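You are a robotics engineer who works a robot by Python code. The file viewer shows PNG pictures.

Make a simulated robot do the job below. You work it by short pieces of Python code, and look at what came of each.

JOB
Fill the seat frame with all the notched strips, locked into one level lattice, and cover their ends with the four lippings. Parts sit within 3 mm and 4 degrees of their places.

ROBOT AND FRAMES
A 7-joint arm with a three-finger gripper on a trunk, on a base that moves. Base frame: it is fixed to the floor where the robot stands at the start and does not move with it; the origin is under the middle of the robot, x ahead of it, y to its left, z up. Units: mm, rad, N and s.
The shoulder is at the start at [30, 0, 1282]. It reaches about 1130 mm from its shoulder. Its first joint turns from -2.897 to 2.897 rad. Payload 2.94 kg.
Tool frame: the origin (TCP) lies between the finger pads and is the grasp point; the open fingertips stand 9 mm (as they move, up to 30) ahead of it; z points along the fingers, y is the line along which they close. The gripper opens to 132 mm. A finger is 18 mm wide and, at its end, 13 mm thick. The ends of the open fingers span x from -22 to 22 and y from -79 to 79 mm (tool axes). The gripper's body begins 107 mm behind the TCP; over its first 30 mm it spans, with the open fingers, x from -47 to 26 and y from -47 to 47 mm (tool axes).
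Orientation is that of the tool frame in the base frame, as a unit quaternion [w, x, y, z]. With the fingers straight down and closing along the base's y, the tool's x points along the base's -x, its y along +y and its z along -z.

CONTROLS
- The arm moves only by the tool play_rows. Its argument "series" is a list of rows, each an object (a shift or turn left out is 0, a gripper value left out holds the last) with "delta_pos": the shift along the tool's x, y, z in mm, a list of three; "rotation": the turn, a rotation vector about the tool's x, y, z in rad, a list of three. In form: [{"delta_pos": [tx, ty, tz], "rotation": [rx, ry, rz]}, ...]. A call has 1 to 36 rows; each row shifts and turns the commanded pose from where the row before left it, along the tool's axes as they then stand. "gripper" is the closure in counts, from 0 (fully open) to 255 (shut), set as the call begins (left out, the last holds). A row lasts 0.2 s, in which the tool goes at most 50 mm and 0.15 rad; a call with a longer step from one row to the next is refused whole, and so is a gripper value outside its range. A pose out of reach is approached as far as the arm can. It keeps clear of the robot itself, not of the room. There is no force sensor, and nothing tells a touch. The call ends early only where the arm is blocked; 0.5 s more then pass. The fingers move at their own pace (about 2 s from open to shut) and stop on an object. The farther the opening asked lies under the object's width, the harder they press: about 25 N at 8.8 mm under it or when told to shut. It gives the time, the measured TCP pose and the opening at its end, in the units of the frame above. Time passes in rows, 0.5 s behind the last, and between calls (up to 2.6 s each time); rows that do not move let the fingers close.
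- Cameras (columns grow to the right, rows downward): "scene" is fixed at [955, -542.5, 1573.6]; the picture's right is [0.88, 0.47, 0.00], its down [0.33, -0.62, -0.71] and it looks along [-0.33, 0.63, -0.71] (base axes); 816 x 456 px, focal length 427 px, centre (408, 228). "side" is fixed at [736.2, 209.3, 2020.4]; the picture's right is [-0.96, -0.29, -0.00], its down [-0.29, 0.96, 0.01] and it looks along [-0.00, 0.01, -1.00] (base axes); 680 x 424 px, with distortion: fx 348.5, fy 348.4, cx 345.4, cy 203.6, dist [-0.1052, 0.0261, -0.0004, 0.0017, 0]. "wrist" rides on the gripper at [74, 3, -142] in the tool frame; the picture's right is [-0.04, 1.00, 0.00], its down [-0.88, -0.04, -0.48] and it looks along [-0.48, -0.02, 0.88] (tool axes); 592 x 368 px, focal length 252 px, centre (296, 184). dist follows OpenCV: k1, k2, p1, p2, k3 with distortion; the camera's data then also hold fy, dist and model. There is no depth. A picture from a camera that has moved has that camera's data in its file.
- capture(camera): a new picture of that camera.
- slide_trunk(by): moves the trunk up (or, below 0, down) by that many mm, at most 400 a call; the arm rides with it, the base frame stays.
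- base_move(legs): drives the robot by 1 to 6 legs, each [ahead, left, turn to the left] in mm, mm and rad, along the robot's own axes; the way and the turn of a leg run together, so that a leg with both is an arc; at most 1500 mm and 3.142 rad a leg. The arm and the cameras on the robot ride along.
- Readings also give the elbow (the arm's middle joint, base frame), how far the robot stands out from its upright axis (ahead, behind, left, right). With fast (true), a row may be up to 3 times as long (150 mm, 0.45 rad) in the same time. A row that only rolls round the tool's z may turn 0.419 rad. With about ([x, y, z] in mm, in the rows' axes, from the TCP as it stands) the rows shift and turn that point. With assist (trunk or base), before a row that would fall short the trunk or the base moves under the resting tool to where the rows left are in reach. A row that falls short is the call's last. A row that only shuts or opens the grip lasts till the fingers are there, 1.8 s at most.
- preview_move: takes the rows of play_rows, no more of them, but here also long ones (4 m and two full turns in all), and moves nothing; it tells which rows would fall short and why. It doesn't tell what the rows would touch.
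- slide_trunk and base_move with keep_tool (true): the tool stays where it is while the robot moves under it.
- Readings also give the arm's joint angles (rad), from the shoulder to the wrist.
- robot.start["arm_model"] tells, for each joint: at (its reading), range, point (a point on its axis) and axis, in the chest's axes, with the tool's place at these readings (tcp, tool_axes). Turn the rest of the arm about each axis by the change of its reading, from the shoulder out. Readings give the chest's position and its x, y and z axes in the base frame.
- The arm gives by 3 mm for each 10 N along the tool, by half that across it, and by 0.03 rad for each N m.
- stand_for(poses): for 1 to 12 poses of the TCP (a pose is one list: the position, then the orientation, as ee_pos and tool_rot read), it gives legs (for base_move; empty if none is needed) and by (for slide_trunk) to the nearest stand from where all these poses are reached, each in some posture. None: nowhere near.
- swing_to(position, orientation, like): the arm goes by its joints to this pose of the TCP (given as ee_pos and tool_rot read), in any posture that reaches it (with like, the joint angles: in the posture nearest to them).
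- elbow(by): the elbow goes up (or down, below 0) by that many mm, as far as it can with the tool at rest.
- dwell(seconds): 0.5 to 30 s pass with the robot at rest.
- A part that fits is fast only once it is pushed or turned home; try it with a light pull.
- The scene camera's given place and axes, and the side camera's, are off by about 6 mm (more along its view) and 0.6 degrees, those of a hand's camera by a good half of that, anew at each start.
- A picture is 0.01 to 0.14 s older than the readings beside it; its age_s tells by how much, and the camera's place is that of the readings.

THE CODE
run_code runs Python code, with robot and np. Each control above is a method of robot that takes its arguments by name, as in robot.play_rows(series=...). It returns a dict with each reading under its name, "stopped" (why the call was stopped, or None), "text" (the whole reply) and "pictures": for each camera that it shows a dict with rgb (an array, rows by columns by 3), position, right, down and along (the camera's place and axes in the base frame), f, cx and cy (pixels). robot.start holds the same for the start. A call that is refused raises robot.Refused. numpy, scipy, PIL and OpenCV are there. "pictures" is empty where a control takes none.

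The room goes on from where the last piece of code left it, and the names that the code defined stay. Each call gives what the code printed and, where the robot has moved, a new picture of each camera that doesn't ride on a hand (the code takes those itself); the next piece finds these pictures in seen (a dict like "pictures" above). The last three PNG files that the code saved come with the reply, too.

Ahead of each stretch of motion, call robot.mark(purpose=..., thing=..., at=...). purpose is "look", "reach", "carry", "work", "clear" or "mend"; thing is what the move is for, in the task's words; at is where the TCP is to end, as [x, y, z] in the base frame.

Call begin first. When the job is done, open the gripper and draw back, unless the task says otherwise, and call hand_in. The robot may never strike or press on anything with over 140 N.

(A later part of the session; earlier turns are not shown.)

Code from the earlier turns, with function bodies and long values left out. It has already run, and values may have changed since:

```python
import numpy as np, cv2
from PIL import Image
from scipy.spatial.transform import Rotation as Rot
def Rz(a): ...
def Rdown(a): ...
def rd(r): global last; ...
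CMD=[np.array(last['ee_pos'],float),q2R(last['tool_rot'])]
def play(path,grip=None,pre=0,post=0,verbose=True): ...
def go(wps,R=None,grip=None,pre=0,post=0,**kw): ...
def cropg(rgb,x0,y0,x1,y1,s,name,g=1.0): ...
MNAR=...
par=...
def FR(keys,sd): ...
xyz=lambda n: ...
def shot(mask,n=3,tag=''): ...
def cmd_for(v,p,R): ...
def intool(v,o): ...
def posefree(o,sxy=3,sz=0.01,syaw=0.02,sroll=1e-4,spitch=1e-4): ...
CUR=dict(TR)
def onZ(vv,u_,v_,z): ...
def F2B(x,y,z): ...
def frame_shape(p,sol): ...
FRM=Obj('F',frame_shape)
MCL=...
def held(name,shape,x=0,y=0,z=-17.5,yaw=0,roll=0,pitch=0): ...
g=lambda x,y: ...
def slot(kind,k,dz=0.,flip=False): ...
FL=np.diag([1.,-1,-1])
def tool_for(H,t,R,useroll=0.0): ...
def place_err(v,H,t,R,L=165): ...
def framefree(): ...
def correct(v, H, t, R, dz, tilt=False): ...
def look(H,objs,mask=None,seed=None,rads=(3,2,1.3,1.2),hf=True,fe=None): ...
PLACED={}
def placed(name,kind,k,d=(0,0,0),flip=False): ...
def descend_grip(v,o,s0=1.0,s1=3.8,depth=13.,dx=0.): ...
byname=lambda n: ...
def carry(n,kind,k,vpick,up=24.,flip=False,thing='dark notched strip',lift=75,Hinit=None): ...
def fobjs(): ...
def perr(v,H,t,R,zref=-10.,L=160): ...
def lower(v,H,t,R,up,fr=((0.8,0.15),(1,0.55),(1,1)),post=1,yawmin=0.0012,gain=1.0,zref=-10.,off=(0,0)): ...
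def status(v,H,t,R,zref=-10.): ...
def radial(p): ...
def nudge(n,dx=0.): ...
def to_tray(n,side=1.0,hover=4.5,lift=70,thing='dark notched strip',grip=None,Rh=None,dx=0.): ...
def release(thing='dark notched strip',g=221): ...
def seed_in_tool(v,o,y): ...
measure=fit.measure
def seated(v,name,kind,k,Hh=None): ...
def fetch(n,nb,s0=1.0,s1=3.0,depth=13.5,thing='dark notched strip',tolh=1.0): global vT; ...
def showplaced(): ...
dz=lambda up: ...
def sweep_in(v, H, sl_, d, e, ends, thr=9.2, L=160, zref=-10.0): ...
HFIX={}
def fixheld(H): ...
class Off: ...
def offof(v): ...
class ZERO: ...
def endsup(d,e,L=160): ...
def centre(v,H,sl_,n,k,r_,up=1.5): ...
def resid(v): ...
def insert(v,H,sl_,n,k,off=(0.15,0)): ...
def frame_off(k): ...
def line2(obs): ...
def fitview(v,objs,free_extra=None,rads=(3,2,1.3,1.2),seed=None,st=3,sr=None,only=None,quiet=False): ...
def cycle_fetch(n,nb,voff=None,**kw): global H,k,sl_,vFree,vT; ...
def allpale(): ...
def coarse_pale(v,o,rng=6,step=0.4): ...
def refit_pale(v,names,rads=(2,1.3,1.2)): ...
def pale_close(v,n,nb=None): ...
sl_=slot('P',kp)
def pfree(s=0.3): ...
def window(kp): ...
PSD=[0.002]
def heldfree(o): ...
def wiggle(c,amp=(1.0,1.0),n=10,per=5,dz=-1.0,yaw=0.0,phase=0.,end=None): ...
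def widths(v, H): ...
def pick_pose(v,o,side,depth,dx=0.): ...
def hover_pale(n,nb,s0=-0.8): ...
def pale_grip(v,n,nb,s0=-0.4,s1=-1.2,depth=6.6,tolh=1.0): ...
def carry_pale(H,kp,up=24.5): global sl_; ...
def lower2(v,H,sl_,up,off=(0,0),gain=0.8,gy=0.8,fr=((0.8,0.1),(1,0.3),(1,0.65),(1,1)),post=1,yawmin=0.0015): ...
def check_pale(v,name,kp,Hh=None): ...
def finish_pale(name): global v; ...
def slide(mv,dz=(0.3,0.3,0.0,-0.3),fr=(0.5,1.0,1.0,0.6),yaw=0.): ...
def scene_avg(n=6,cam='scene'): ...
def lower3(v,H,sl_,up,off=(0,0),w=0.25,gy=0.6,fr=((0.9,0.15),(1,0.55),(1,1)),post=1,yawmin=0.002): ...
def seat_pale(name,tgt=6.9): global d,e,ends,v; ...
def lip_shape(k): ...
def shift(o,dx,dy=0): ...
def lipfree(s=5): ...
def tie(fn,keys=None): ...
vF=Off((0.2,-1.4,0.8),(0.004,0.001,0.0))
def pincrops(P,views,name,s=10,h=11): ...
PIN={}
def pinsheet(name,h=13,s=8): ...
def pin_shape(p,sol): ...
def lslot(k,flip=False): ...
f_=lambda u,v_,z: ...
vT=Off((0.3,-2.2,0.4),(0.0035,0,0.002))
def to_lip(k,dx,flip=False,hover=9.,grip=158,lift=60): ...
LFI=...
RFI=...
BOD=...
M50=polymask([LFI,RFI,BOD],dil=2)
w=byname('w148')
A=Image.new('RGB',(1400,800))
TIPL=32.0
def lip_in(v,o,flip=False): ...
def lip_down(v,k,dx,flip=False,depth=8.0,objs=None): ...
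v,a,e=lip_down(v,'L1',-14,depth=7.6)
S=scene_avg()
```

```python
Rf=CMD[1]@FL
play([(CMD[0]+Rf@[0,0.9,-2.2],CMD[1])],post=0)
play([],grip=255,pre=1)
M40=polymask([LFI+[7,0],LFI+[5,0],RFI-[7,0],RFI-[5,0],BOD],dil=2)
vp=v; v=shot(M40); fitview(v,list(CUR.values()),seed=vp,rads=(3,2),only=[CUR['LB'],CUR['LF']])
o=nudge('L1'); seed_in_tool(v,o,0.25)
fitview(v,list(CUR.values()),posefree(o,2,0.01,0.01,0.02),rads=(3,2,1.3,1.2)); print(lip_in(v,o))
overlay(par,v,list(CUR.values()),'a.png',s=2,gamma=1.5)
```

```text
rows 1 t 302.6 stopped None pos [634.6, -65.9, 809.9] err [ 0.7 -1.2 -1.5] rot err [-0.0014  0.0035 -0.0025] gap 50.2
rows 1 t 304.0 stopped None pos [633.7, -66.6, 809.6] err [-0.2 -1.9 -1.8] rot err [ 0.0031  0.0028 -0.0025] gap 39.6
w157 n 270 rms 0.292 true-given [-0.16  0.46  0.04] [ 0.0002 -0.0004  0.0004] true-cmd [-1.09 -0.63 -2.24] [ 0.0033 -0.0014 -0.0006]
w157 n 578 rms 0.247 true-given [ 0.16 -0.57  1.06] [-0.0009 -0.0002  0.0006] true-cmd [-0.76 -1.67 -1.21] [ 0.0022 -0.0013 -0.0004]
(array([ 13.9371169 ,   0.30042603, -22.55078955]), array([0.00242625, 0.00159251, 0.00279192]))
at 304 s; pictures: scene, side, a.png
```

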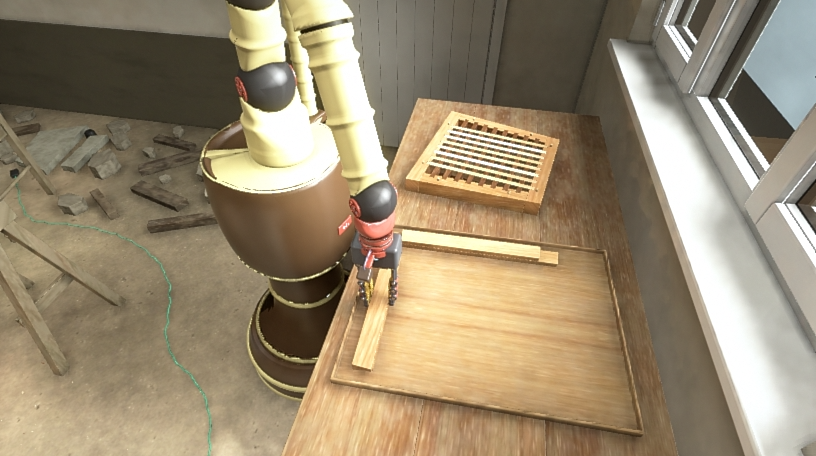

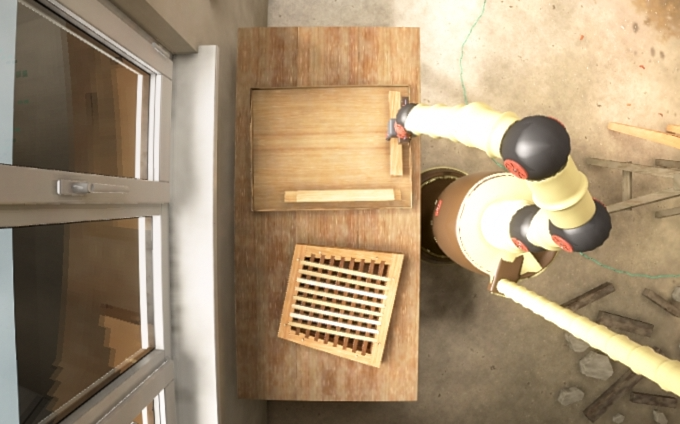

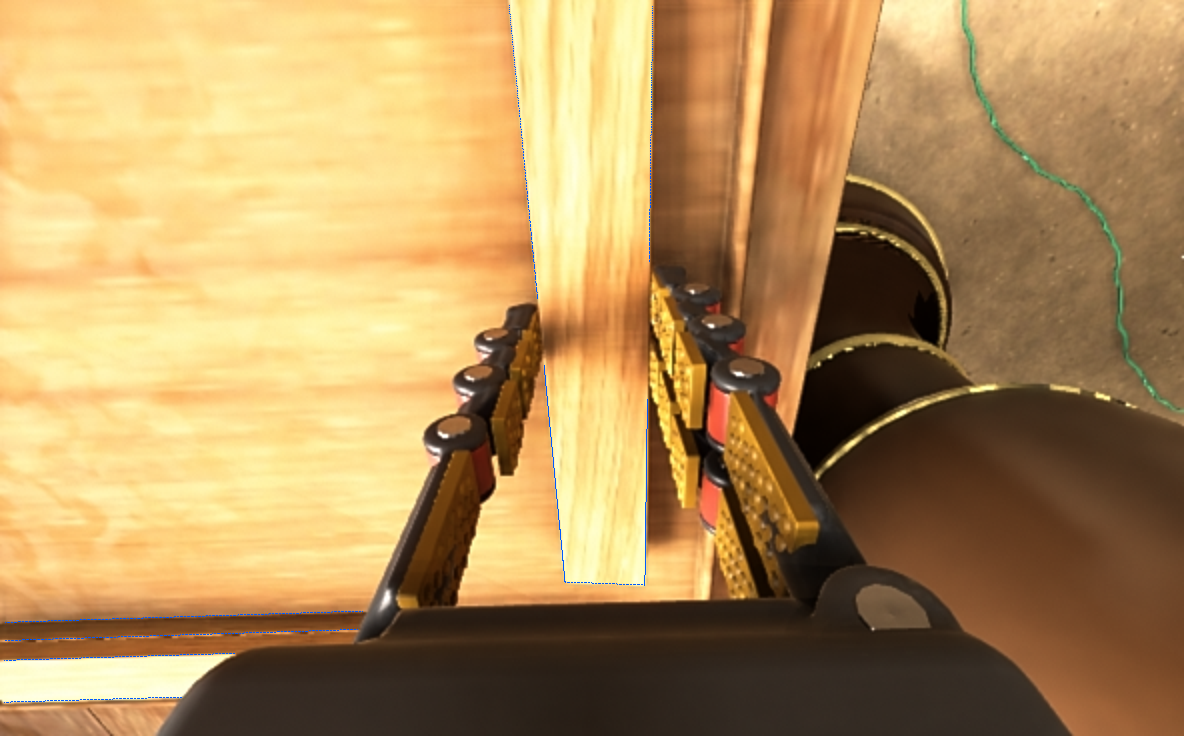

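```python
_heldfree=heldfree
def heldfree(o):
    n=o.name
    if n[1]=='L':
        x0,z0,p0_=HFIX[n]; y0,yw0,r0=HFIX2[n]
        return {n+'.x':(x0,0.05),n+'.z':(z0,0.05),n+'.y':(y0,0.3),n+'.yaw':(yw0,0.002),n+'.roll':(r0,0.001),n+'.pitch':(p0_,PSD[0])}
    return _heldfree(o)
HFIX2={}
def hold_lip(v,k,flip=False):
    a,e=lip_in(v,CUR[k],flip)
    if flip:
        kk=k+'r'; par.update({kk+'L':par[k+'L'],kk+'W':par[k+'W'],kk+'s1':par[k+'s2'],kk+'s2':par[k+'s1']})
    else: kk=k
    H=held('H'+k,lip_shape(kk),a[0],a[1],a[2],e[0],e[2],e[1]); fixheld(H); HFIX2[H.name]=(a[1],e[0],e[2]); return H
_fobjs=fobjs
def fobjs(): return [FRM]+list(PLACED.values())+list(PIN.values())
def lstat(v,H,L):
    d,e,ends=perr(v,H,*sl_,-12.,L); print('  >> along %.2f across %.2f up %.2f at pins %s up at pins %s yaw %.4f roll %.4f'%(d[0],d[1],d[2],ends.round(2),np.round([d[2]-L*e[1],d[2]+L*e[1]],2),e[2],e[0])); return d,e,ends
def carry_lip(H,k,flip=False,up=12.,span=(0.12,0.82)):
    global sl_
    sl_=lslot(k,flip); t_,R_s=sl_
    pt,Rt=tool_for(H,t_+[0,0,up],R_s,useroll=1.0); p_,R_=cmd_for(vF,pt,Rt)
    robot.mark(purpose='carry',thing='lipping',at=[float(a) for a in p_-[0,0,up]])
    p0=CMD[0].copy(); zc=p_[2]+32
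    go([np.r_[p0[:2],zc],np.r_[p_[:2],zc],p_],R_,post=2,blend=[35,26],acc=10,vend=6,rot_span=span)
    return look(H,fobjs(),M40,seed=ZERO,rads=(4,3,2,1.3,1.2))
H=hold_lip(v,'L1'); CUR.pop('L1'); PSD[0]=0.003
vF=Off((0.0,-1.9,0.6),(0.004,0.001,0.001))
v=carry_lip(H,'L1'); d,e,ends=lstat(v,H,100)
overlay(par,v,fobjs()+[H],'a.png',s=2,gamma=1.5)
```

```text
rows 23 t 309.5 stopped None pos [657.8, 378.0, 848.1] err [-1.2 -1.7 -0.7] rot err [0.0002 0.0045 0.0006] gap 39.6
w158 n 2439 rms 0.180 true-given [0.61 0.7  0.14] [-0.0001  0.0005 -0.0023] true-cmd [-0.57 -1.97  0.57] [0.0024 0.0049 0.0003]
  in hand [ 13.94   0.16 -22.51] [ 0.0025 -0.0004  0.0028] q [-0.529, 0.195, 0.682, 1.724, -0.009, 0.539, -2.798]
  >> along -0.69 across -0.13 up 11.95 at pins [-0.19 -0.07] up at pins [11.74 12.16] yaw -0.0006 roll -0.0008
at 310 s; pictures: scene, side, a.png
```

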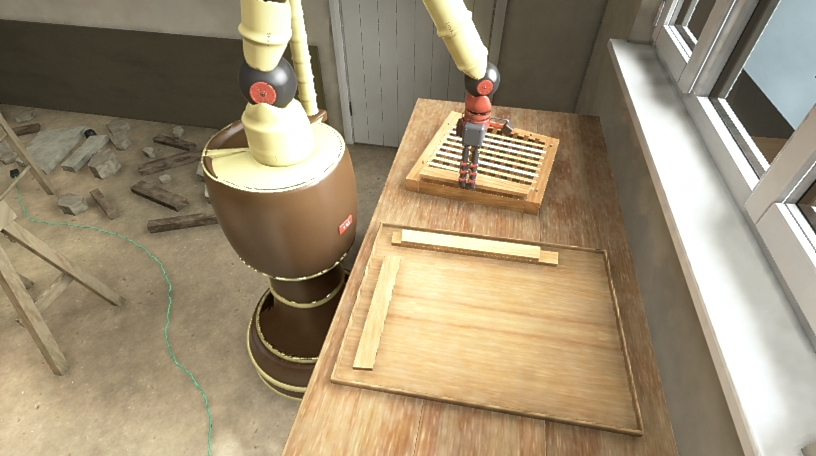

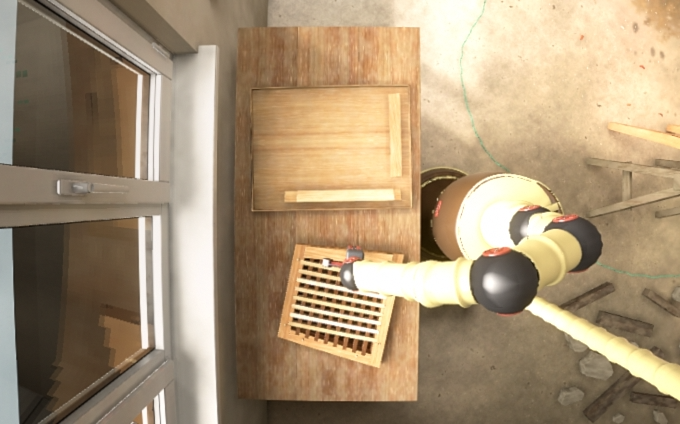

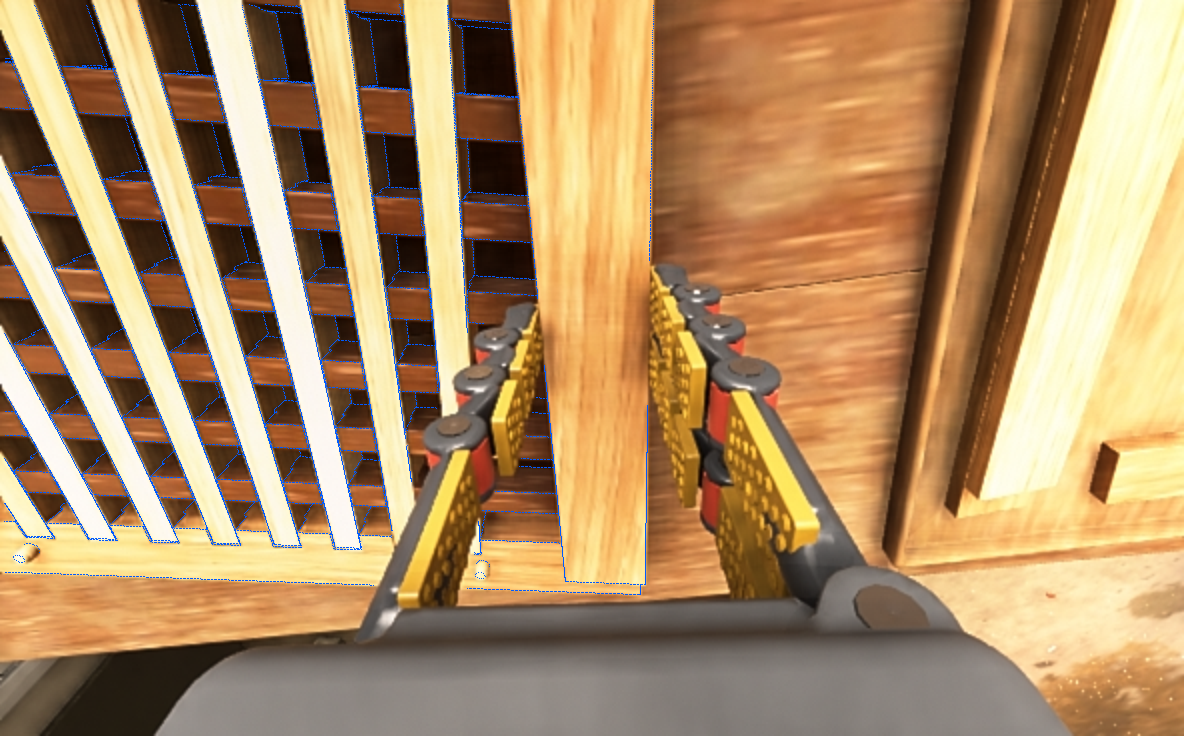

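```python
def llower(v,H,up,L,off=(0,0),gain=0.8,gy=0.6,fr=((0.9,0.3),(1,0.68),(1,1)),post=1,yawmin=0.003):
    t,R=sl_; d,e,ends=perr(v,H,t,R,-12.,L); dp=R@np.array([gain*(off[0]-d[0]),gain*(off[1]-d[1]),up-d[2]])
    R_=Rz(-gy*e[2])@v.cmd[1] if abs(e[2])>yawmin else v.cmd[1]; p0=v.cmd[0]
    play([(p0+dp*np.array([a,a,b]),R_) for a,b in fr],post=post)
    v=look(H,fobjs(),M40); return (v,)+lstat(v,H,L)
v,d,e,ends=llower(v,H,3.5,100)
```

```text
rows 4 t 310.5 stopped None pos [660.0, 378.8, 842.3] err [ 0.4 -1.1  1.9] rot err [ 0.0004  0.0025 -0.0014] gap 39.6
w159 n 2375 rms 0.189 true-given [-0.15 -0.72 -0.11] [-0.0007  0.0022 -0.0001] true-cmd [ 0.07 -1.    2.77] [0.0027 0.0027 0.0001]
  in hand [ 13.94   0.15 -22.52] [ 0.0026 -0.0033  0.0028] q [-0.531, 0.209, 0.686, 1.714, -0.01, 0.529, -2.794]
  >> along 0.80 across 0.77 up 5.72 at pins [0.7  0.85] up at pins [6.02 5.43] yaw -0.0007 roll -0.0009
at 311 s; pictures: scene, side
```

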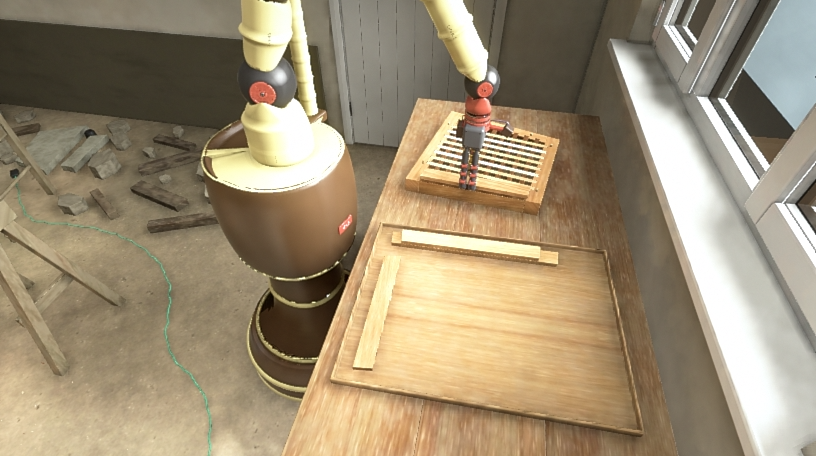

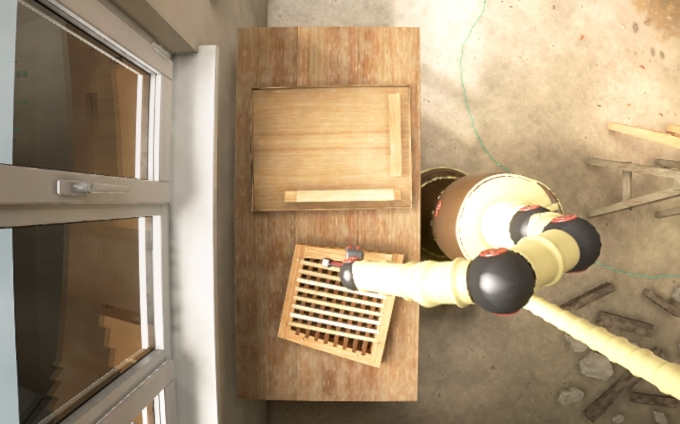

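```python
v,d,e,ends=llower(v,H,2.8,100,gain=1.2,fr=((0.8,0.0),(1,0.3),(1,0.7),(1,1)))
```

```text
rows 5 t 311.6 stopped None pos [660.1, 378.5, 842.2] err [ 1.3 -0.3  4.8] rot err [ 0.0024  0.0027 -0.0014] gap 39.6
w160 n 2385 rms 0.189 true-given [-0.94  0.75  1.45] [-0.0001  0.0032 -0.0008] true-cmd [ 0.99 -0.16  5.65] [0.0057 0.0026 0.0001]
  in hand [ 13.94   0.17 -22.52] [ 0.0023 -0.0033  0.0028] q [-0.527, 0.209, 0.686, 1.714, -0.005, 0.527, -2.801]
  >> along 0.94 across 0.60 up 5.69 at pins [0.51 0.7 ] up at pins [6.06 5.33] yaw -0.0009 roll 0.0020
at 312 s; pictures: scene, side
```

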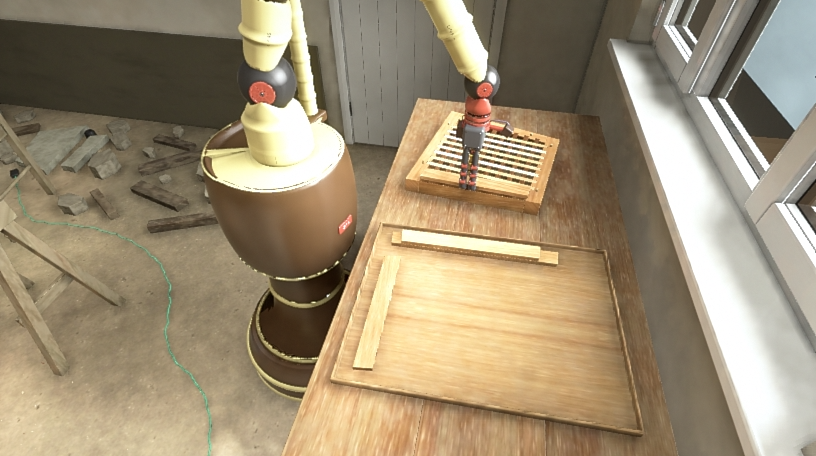

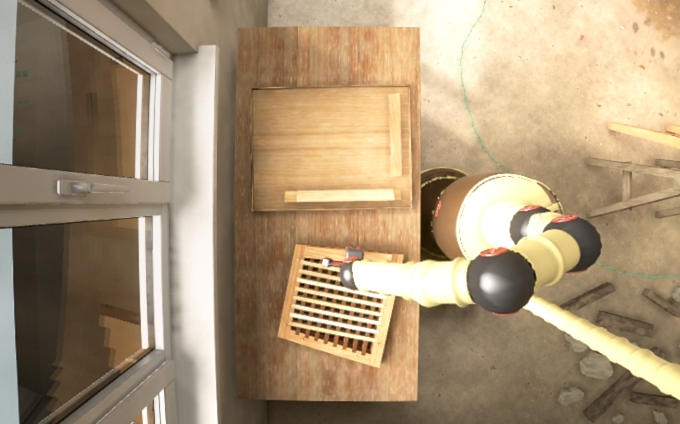

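```python
c=robot.capture(camera='scene')['pictures']['scene']; c=dict(c); c['rgb']=scene_avg(12).astype(np.float32)
S1=View('s1',c,'scene')
def world_copy(H,v,name):
    t,R=H.pose(Dflt(par),v); e=Rot.from_matrix(R).as_euler('ZYX'); o=Obj(name,H.shape)
    par.update({name+'.x':t[0],name+'.y':t[1],name+'.z':t[2],name+'.yaw':e[0],name+'.pitch':e[1],name+'.roll':e[2]}); return o
Wc=world_copy(H,v,'wL1')
overlay(par,S1,fobjs()+[Wc],'a.png',s=10,roi=(400,160,550,220),gamma=1.3)
cropg(S1.img,400,160,550,220,10,'b.png',g=1.3)
overlay(par,v,fobjs()+[H],'c.png',s=10,roi=(225,250,345,305),gamma=2)
```

```text
at 312 s; pictures: a.png, b.png, c.png
```

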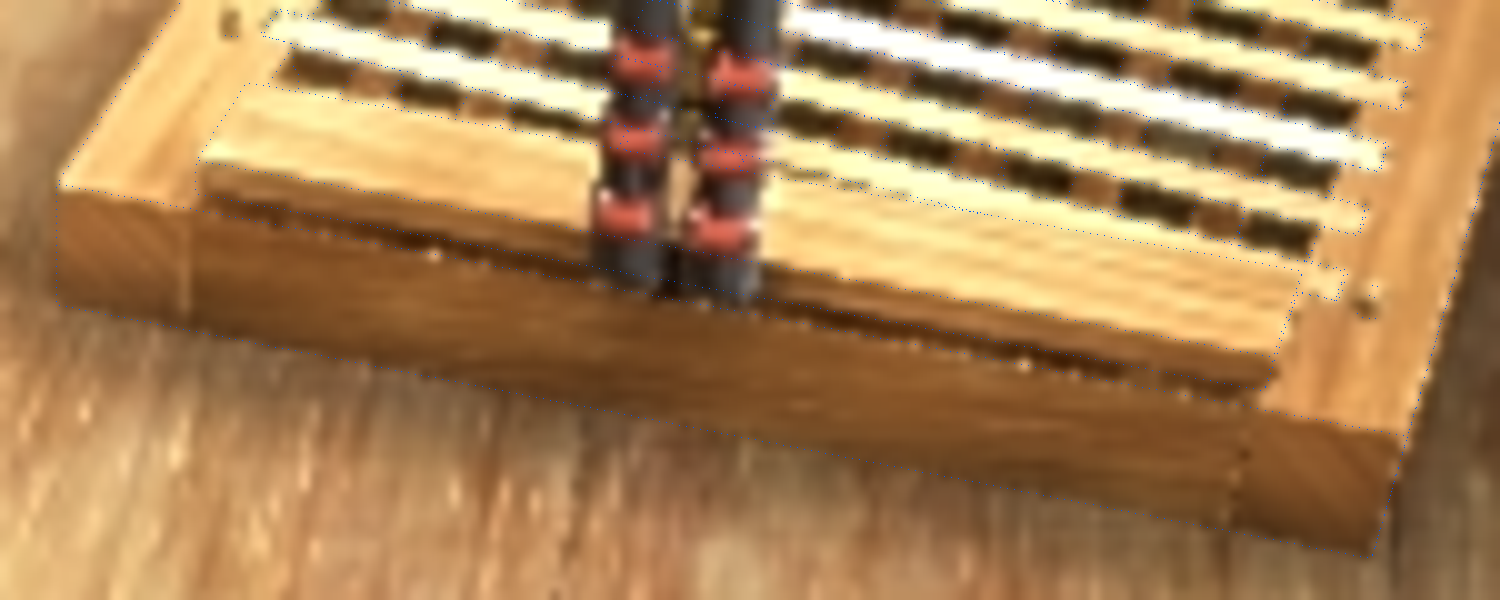

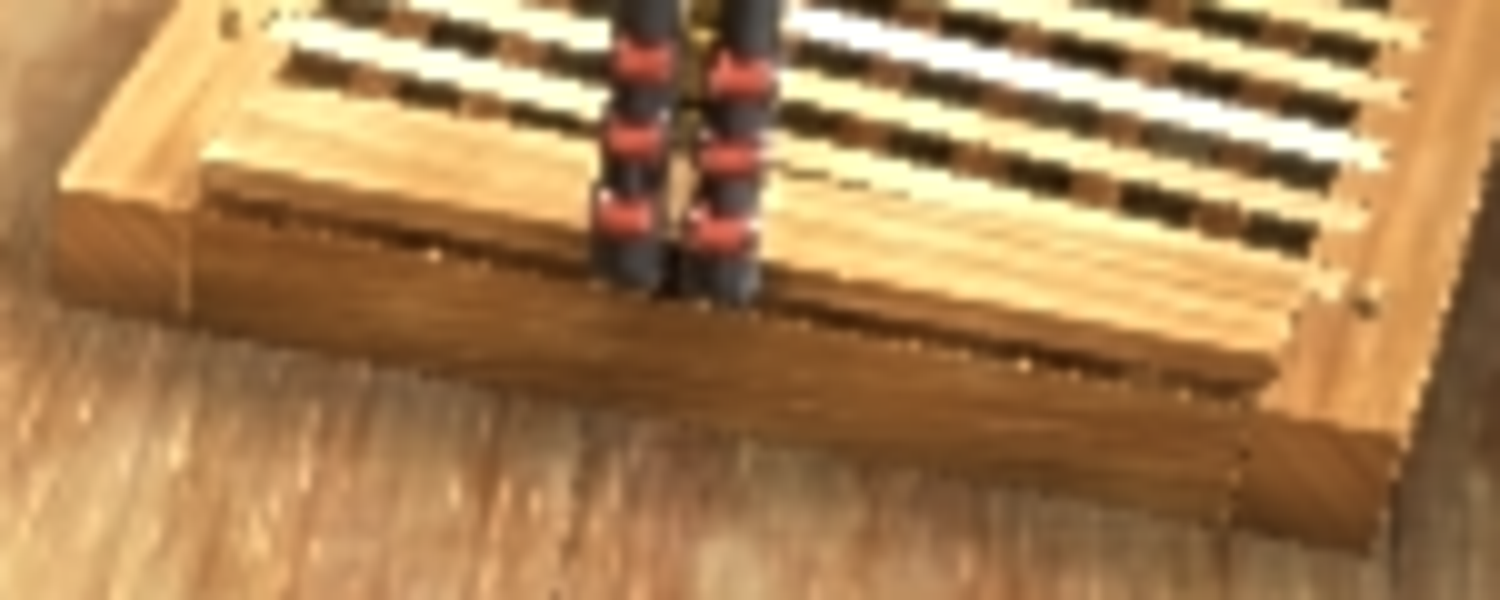

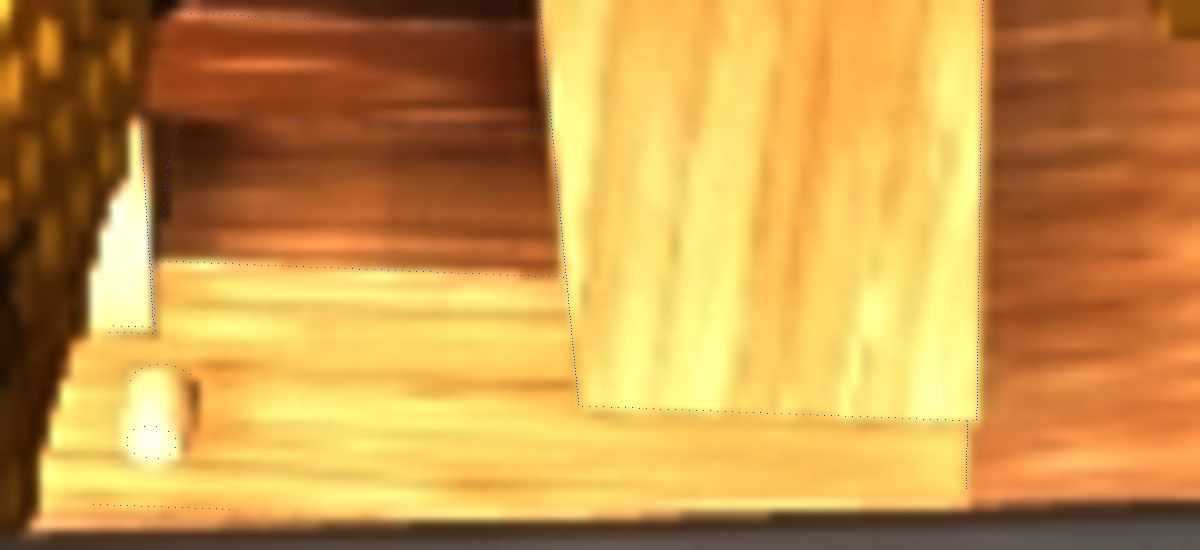

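```python
ms=np.zeros(S1.img.shape[:2],bool); ms[100:192,456:480]=True; ms[100:145,450:520]=True; S1.mask=ms
keep=dict(par)
t0,R0=Wc.pose(Dflt(par))
fr={**FR(xyz('scene.t'),1.5),**FR(xyz('scene.r'),0.001),**posefree(Wc,3,2,0.001,1e-4,0.003),'scene.b':(par.get('scene.b',0),0.2),'L1L':(301,1)}
# keep across from the wrist view
ex=[tie(lambda p:((np.array([p['wL1.x'],p['wL1.y'],0])-t0*[1,1,0])@R0[:,1])/0.3)]
for rad in (1.3,1.0,1.0):
    G=measure(Dflt(par),S1,fobjs()+[Wc],rad=rad,sub=1,clear=2.0); sd,k,s=solve(par,G,fr,iters=2,extra=ex)
t1,R1=Wc.pose(Dflt(par)); print(k,s,'shift',(sl_[1].T@(t1-t0)).round(2),'pos',(sl_[1].T@(t1-sl_[0])).round(2),sd['wL1.x'],sd['wL1.z'],par['wL1.pitch'],par['L1L'])
overlay(par,S1,fobjs()+[Wc],'a.png',s=10,roi=(400,160,550,220),gamma=1.3,G=G)
scenecal={k:par[k] for k in xyz('scene.t')+xyz('scene.r')+['scene.b']}
par.update(keep)
```

```text
1840 0.1575939205929781 shift [0.71 0.04 1.55] pos [1.61 0.62 7.25] 0.5338122177186122 0.2808767886940678 -0.0019184705018361451 300.88543833852657
at 312 s; pictures: a.png
```

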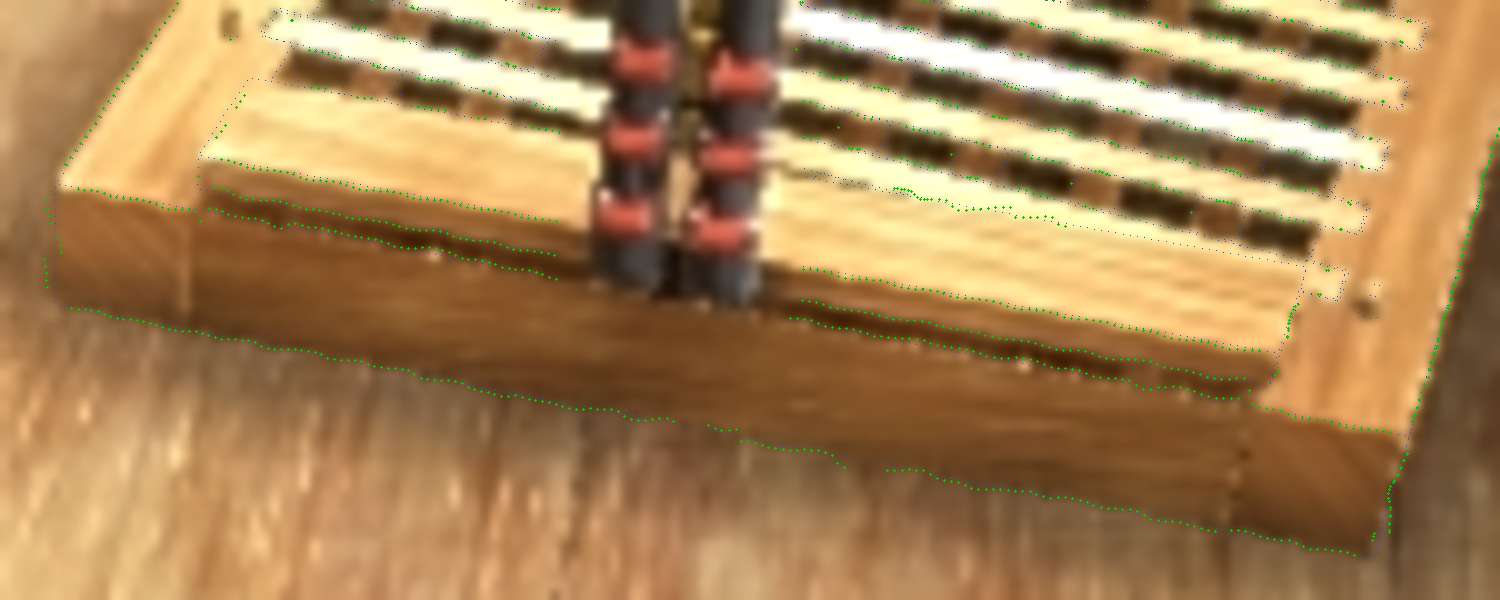

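```python
par['HL1.z']+=1.3; par['HL1.x']+=1.4; fixheld(H)
slide((-1.9,0.2),dz=(2.6,3.0,2.4,1.0),fr=(0.3,0.8,1.0,0.8))
v=look(H,fobjs(),M40); d,e,ends=lstat(v,H,100)
```

```text
rows 5 t 312.7 stopped None pos [658.5, 375.8, 841.2] err [ 1.2 -2.9  2.8] rot err [0.0026 0.0007 0.0006] gap 39.6
w161 n 1978 rms 0.197 true-given [-1.7  -0.07 -2.11] [ 0.0059 -0.0034 -0.0052] true-cmd [-0.44 -1.42  3.14] [ 0.0124 -0.0032 -0.0029]
  in hand [ 15.34   0.16 -21.23] [ 0.0021 -0.0043  0.0028] q [-0.525, 0.206, 0.688, 1.719, -0.005, 0.524, -2.803]
  >> along -0.60 across -0.06 up 5.58 at pins [-0.49  0.36] up at pins [6.75 4.4 ] yaw -0.0043 roll 0.0074
at 313 s; pictures: scene, side
```

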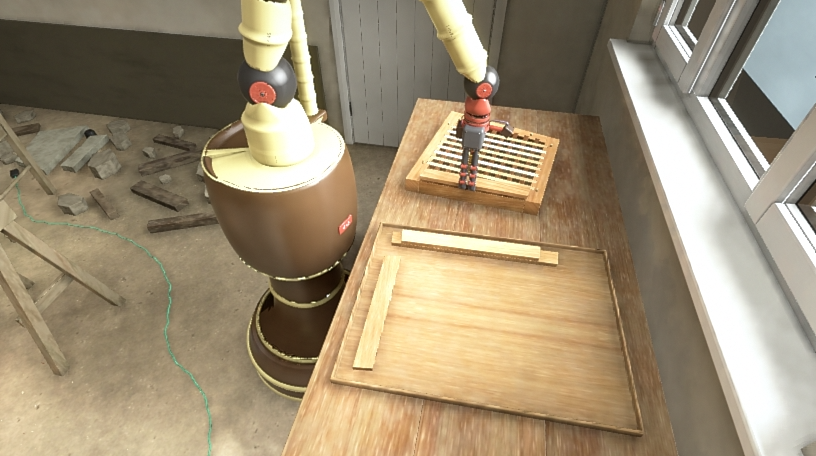

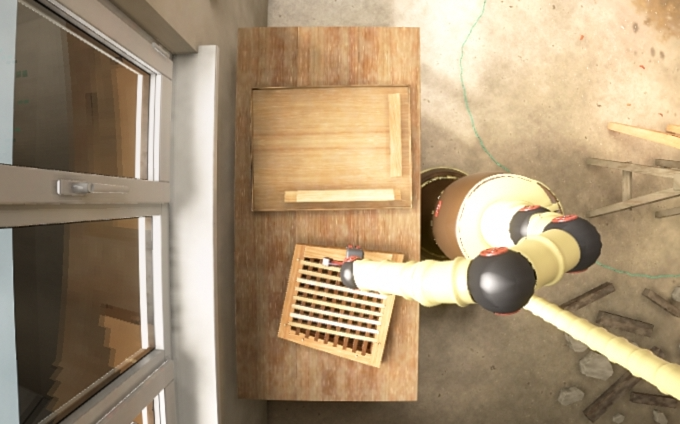

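```python
def scene_lip(H,v,show='b.png',roi=(400,160,550,220),ms=None):
    c=dict(robot.capture(camera='scene')['pictures']['scene']); c['rgb']=scene_avg(10).astype(np.float32); S1=View('s1',c,'scene')
    if ms is None:
        pt,Rt=v.tool(Dflt(par)); pts=np.array([[x,y,z] for x in(-26,26) for y in(-42,42) for z in (34,-110)]+[[x,y,-z] for x in(-50,100) for y in(-50,50) for z in (107,260)])@Rt.T+pt
        uv=S1.proj(Dflt(par),pts); ms=polymask([cv2.convexHull(uv[:8].astype(np.float32))[:,0],cv2.convexHull(uv[8:].astype(np.float32))[:,0]],S1.img.shape[:2],2)
    S1.mask=ms; Wc=world_copy(H,v,'wL'); keep=dict(par); par.update(scenecal); t0,R0=Wc.pose(Dflt(par))
    fr={**FR(xyz('scene.t'),0.5),**FR(xyz('scene.r'),0.0005),**posefree(Wc,3,2,0.001,1e-4,0.01)}
    ex=[tie(lambda p:((np.array([p['wL.x'],p['wL.y'],0])-t0*[1,1,0])@R0[:,1])/0.3)]
    for rad in (1.3,1.0,1.0):
        G=measure(Dflt(par),S1,fobjs()+[Wc],rad=rad,sub=1,clear=2.0); sd,k,s=solve(par,G,fr,iters=2,extra=ex)
    t1,R1=Wc.pose(Dflt(par)); print('  scene: n',k,'shift',(sl_[1].T@(t1-t0)).round(2),'pos',(sl_[1].T@(t1-sl_[0])).round(2),'sd %.2f %.2f %.2f'%(sd['wL.x'],sd['wL.y'],sd['wL.z']),'pitch*100 %.2f'%(100*par['wL.pitch']))
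    if show: overlay(par,S1,fobjs()+[Wc],show,s=1500/(roi[2]-roi[0]),roi=roi,gamma=1.3)
    par.update(keep); return S1
overlay(par,v,fobjs()+[H],'a.png',s=2,gamma=1.5)
S1=scene_lip(H,v)
```

```text
scene: n 1434 shift [2.35 0.   1.13] pos [ 1.61 -0.15  6.71] sd 0.45 0.31 0.29 pitch*100 -0.45
at 313 s; pictures: a.png, b.png
```

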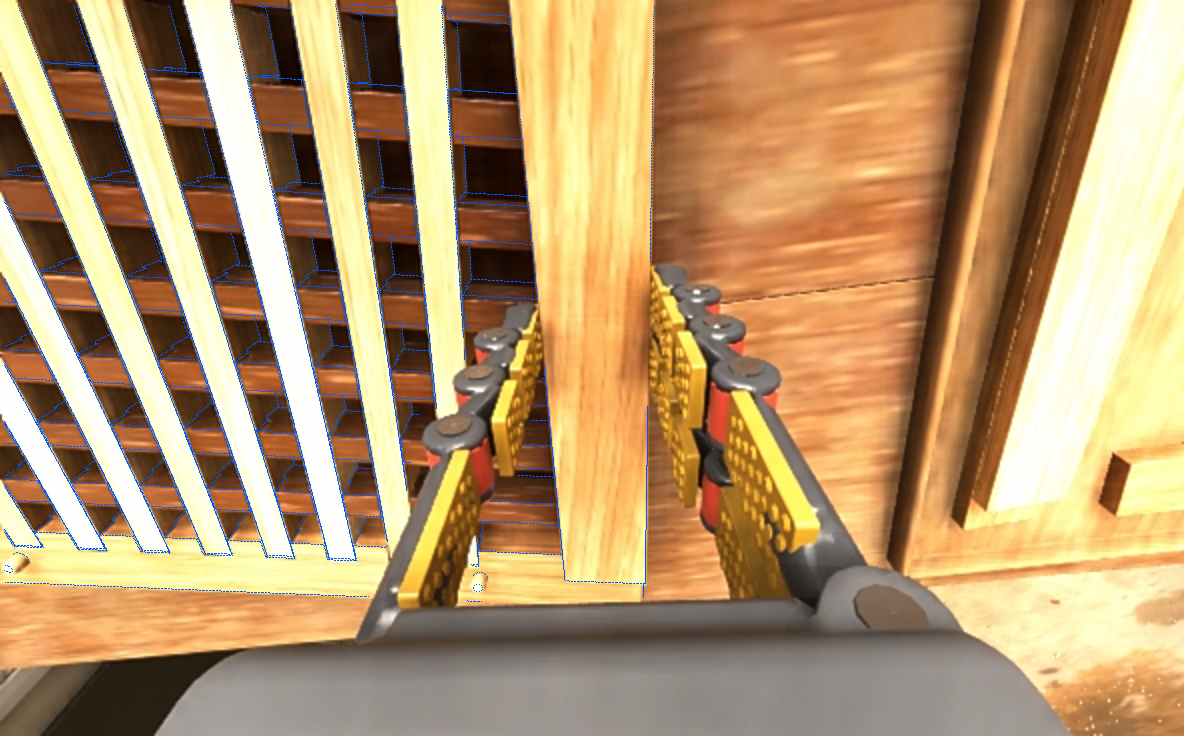

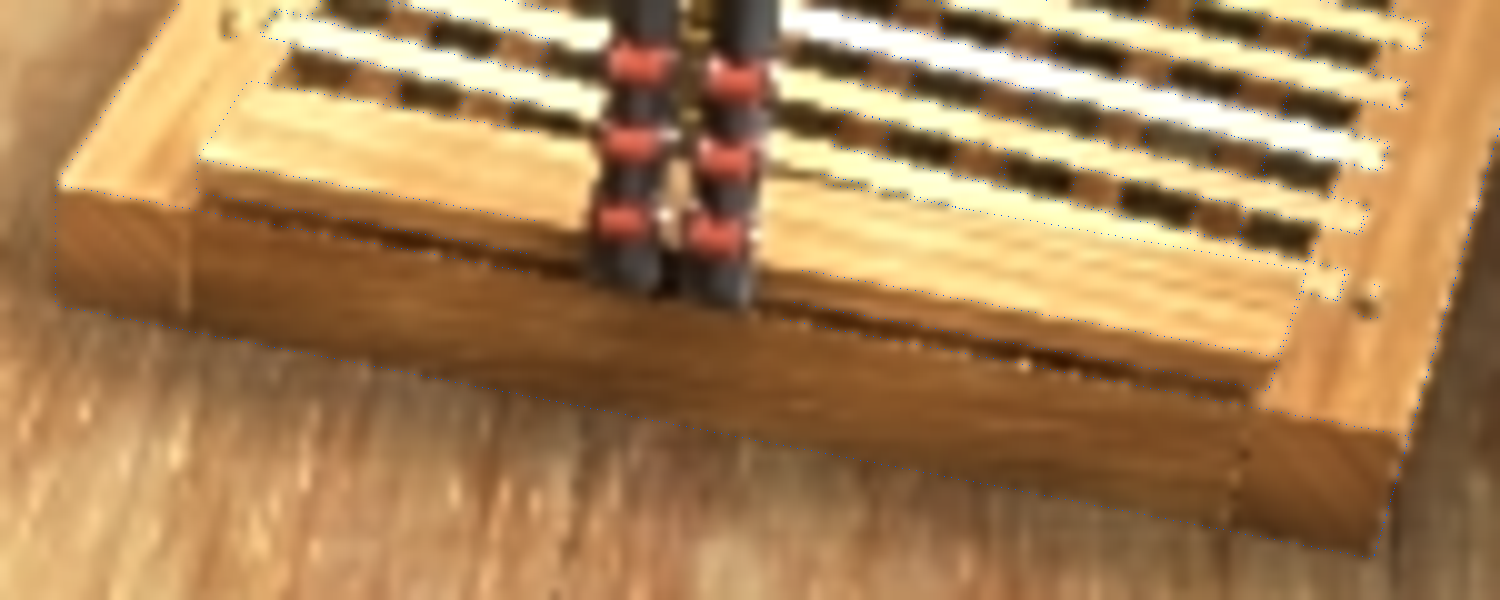

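```python
def score(v): return sum(float((g['w']*np.exp(-0.5*(g['r']/0.3)**2)).sum()) for g in v.G)
def robust_fit(v,objs,f,rads=(2.5,1.6,1.3,1.2),seeds=None):
    keys=xyz(v.name+'.t')+xyz(v.name+'.r'); base={k:par[k] for k in f}; best=None
    X=v.Rt0[:,0]; t0=np.array([0.2,0,0.4]) if FRM in objs else np.array([0.1,-0.5,1.3])
    for s_ in (seeds or (0,1.5,-1.5,3,-3)):
        par.update(base); par.update(dict(zip(keys,map(float,np.r_[t0+s_*X,0.0005,0,-0.001]))))
        fitview(v,objs,f,rads=rads,quiet=True); sc=score(v)
        if best is None or sc>best[0]+1: best=(sc,{k:par[k] for k in keys+list(f)})
    par.update(best[1]); fitview(v,objs,f,rads=(1.2,)); print('  score %.0f'%score(v))
def look(H,objs,mask=None,seed=None,rads=None,hf=True,fe=None):
    v=shot(MCL if mask is None else mask)
    f={**(heldfree(H) if (H is not None and hf) else {}),**(fe or {})}
    robust_fit(v,objs+([H] if H is not None else []),f)
    if H is not None: a,e=intool(v,H); print('  in hand',a.round(2),e.round(4),'q',last['joint angles'])
    return v
print(score(v)); robust_fit(v,fobjs()+[H],heldfree(H)); print(intool(v,H)); d,e,ends=lstat(v,H,100)
overlay(par,v,fobjs()+[H],'a.png',s=2,gamma=1.5)
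```

```text
1416.131424198674
w161 n 2373 rms 0.187 true-given [ 0.98 -0.1  -0.61] [ 0.0002  0.0011 -0.0015] true-cmd [ 2.24 -1.45  4.64] [0.0067 0.0013 0.0008]
  score 1845
(array([ 15.3431487 ,   0.15867015, -21.23233475]), array([ 0.00212023, -0.00439165,  0.00278963]))
  >> along 1.84 across -0.73 up 6.99 at pins [-0.78 -0.69] up at pins [7.61 6.37] yaw -0.0005 roll 0.0027
at 313 s; pictures: a.png
```

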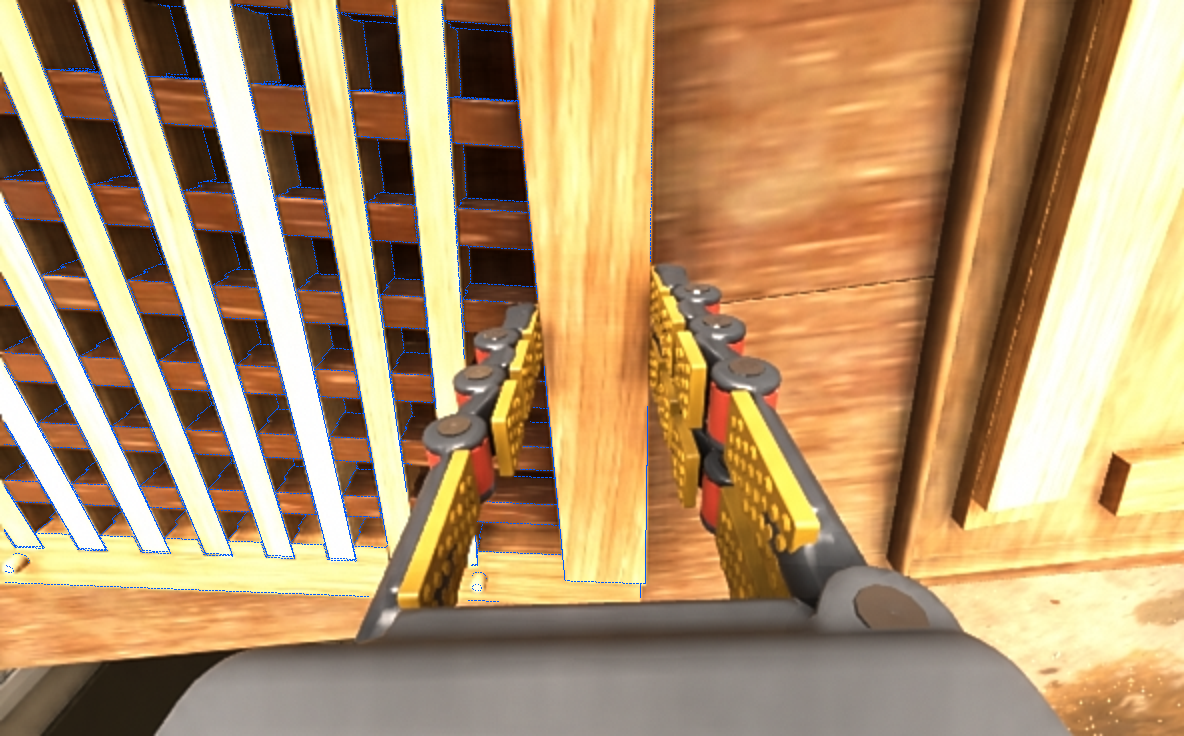

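```python
robot.mark(purpose='mend',thing='lipping',at=[float(a) for a in CMD[0]-[0,0,3]])
slide((0.0,0.5),dz=(3.0,4.6),fr=(0.6,1.0))
v=look(H,fobjs(),M40); d,e,ends=lstat(v,H,100)
```

```text
rows 3 t 313.5 stopped None pos [656.8, 376.5, 842.2] err [-0.4 -2.7 -0.8] rot err [0.0002 0.0045 0.0006] gap 39.6
w162 n 2388 rms 0.174 true-given [ 0.28 -0.79 -0.7 ] [-0.0002  0.0008 -0.    ] true-cmd [ 0.59 -2.71 -0.23] [0.0019 0.0048 0.0002]
  score 1866
  in hand [ 15.34   0.16 -21.23] [ 0.002  -0.0046  0.0028] q [-0.527, 0.204, 0.688, 1.723, -0.009, 0.527, -2.798]
  >> along -0.17 across -1.27 up 6.66 at pins [-1.38 -1.15] up at pins [6.87 6.45] yaw -0.0012 roll -0.0013
at 314 s; pictures: scene, side
```

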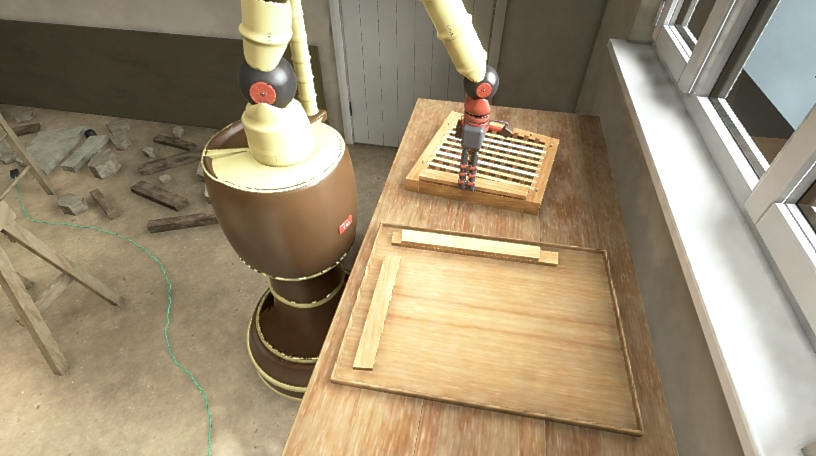

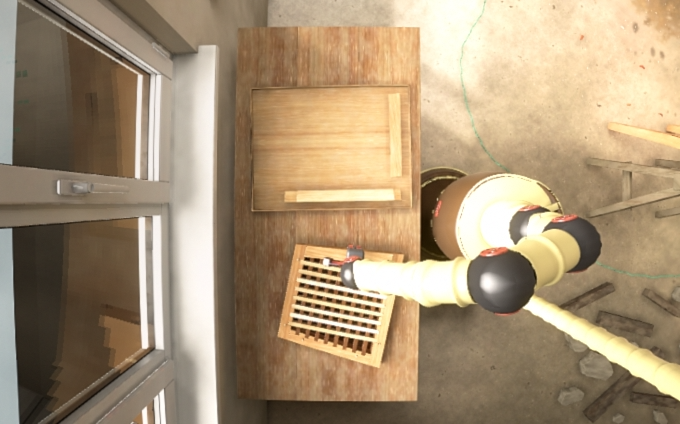

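```python
robot.mark(purpose='carry',thing='lipping',at=[float(a) for a in CMD[0]-[0,0,7]])
v,d,e,ends=llower(v,H,2.8,100,gain=0.7,fr=((1,0.0),(1,0.3),(1,0.65),(1,1)))
```

```text
rows 5 t 314.7 stopped None pos [656.0, 378.3, 839.7] err [-1.1 -1.8  0.5] rot err [0.0002 0.0045 0.0006] gap 39.6
w163 n 2374 rms 0.181 true-given [ 0.09 -0.06  0.91] [ 0.001   0.0007 -0.0003] true-cmd [ 0.67 -2.02 -0.23] [0.0011 0.0061 0.0009]
  score 1867
  in hand [ 15.34   0.15 -21.23] [ 0.0021 -0.0049  0.0028] q [-0.531, 0.213, 0.691, 1.717, -0.01, 0.522, -2.794]
  >> along 0.12 across 0.26 up 2.78 at pins [0.22 0.29] up at pins [2.87 2.69] yaw -0.0004 roll -0.0018
at 315 s; pictures: scene, side
```

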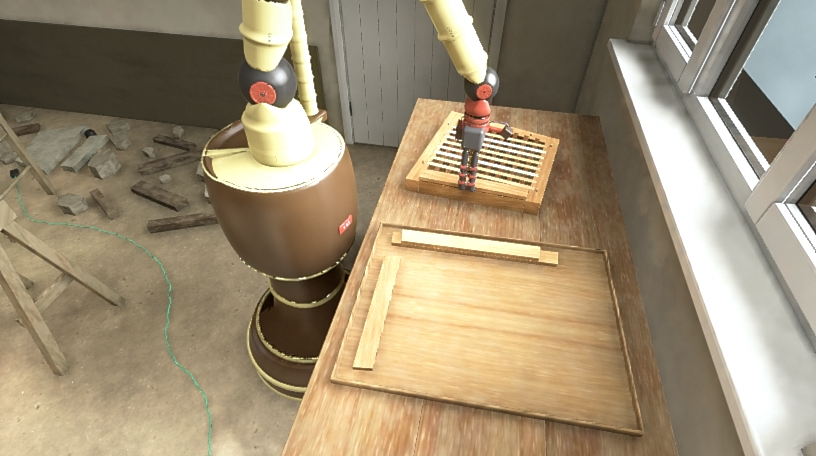

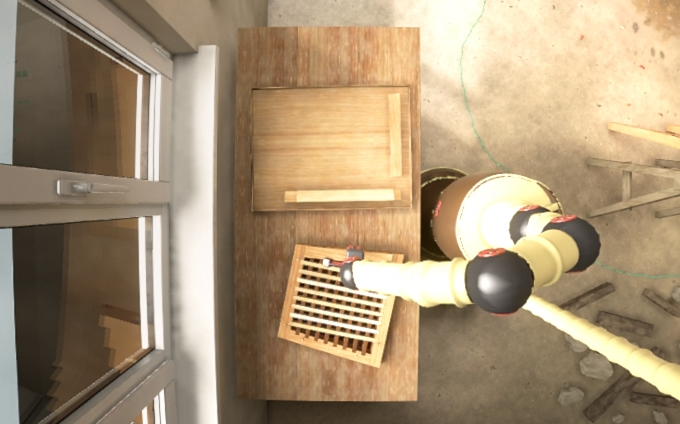

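```python
robot.mark(purpose='work',thing='lipping',at=[float(a) for a in CMD[0]-[0,0,3]])
v,d,e,ends=llower(v,H,-4.5,100,gain=0.0,fr=((1,0.4),(1,0.75),(1,1)))
S1=scene_lip(H,v); cropg(S1.img,400,160,550,220,10,'a.png',g=1.3)
```

```text
rows 4 t 315.5 stopped None pos [654.9, 378.4, 835.5] err [-2.2 -1.7  3.6] rot err [0.0002 0.0045 0.0006] gap 39.6
w164 n 2419 rms 0.193 true-given [ 0.67 -0.69  0.61] [ 0.0014  0.0002 -0.0014] true-cmd [-0.39 -2.12  4.32] [0.0018 0.0038 0.0013]
  score 1901
  in hand [ 15.34   0.14 -21.23] [ 0.0023 -0.0048  0.0028] q [-0.532, 0.218, 0.695, 1.714, -0.01, 0.515, -2.793]
  >> along -0.85 across 0.38 up 0.08 at pins [0.39 0.36] up at pins [ 0.41 -0.24] yaw 0.0002 roll -0.0016
  scene: n 1629 shift [ 0.    0.   -0.08] pos [-0.89  0.4   0.01] sd 0.46 0.31 0.29 pitch*100 -0.06
at 316 s; pictures: scene, side, b.png, a.png
```

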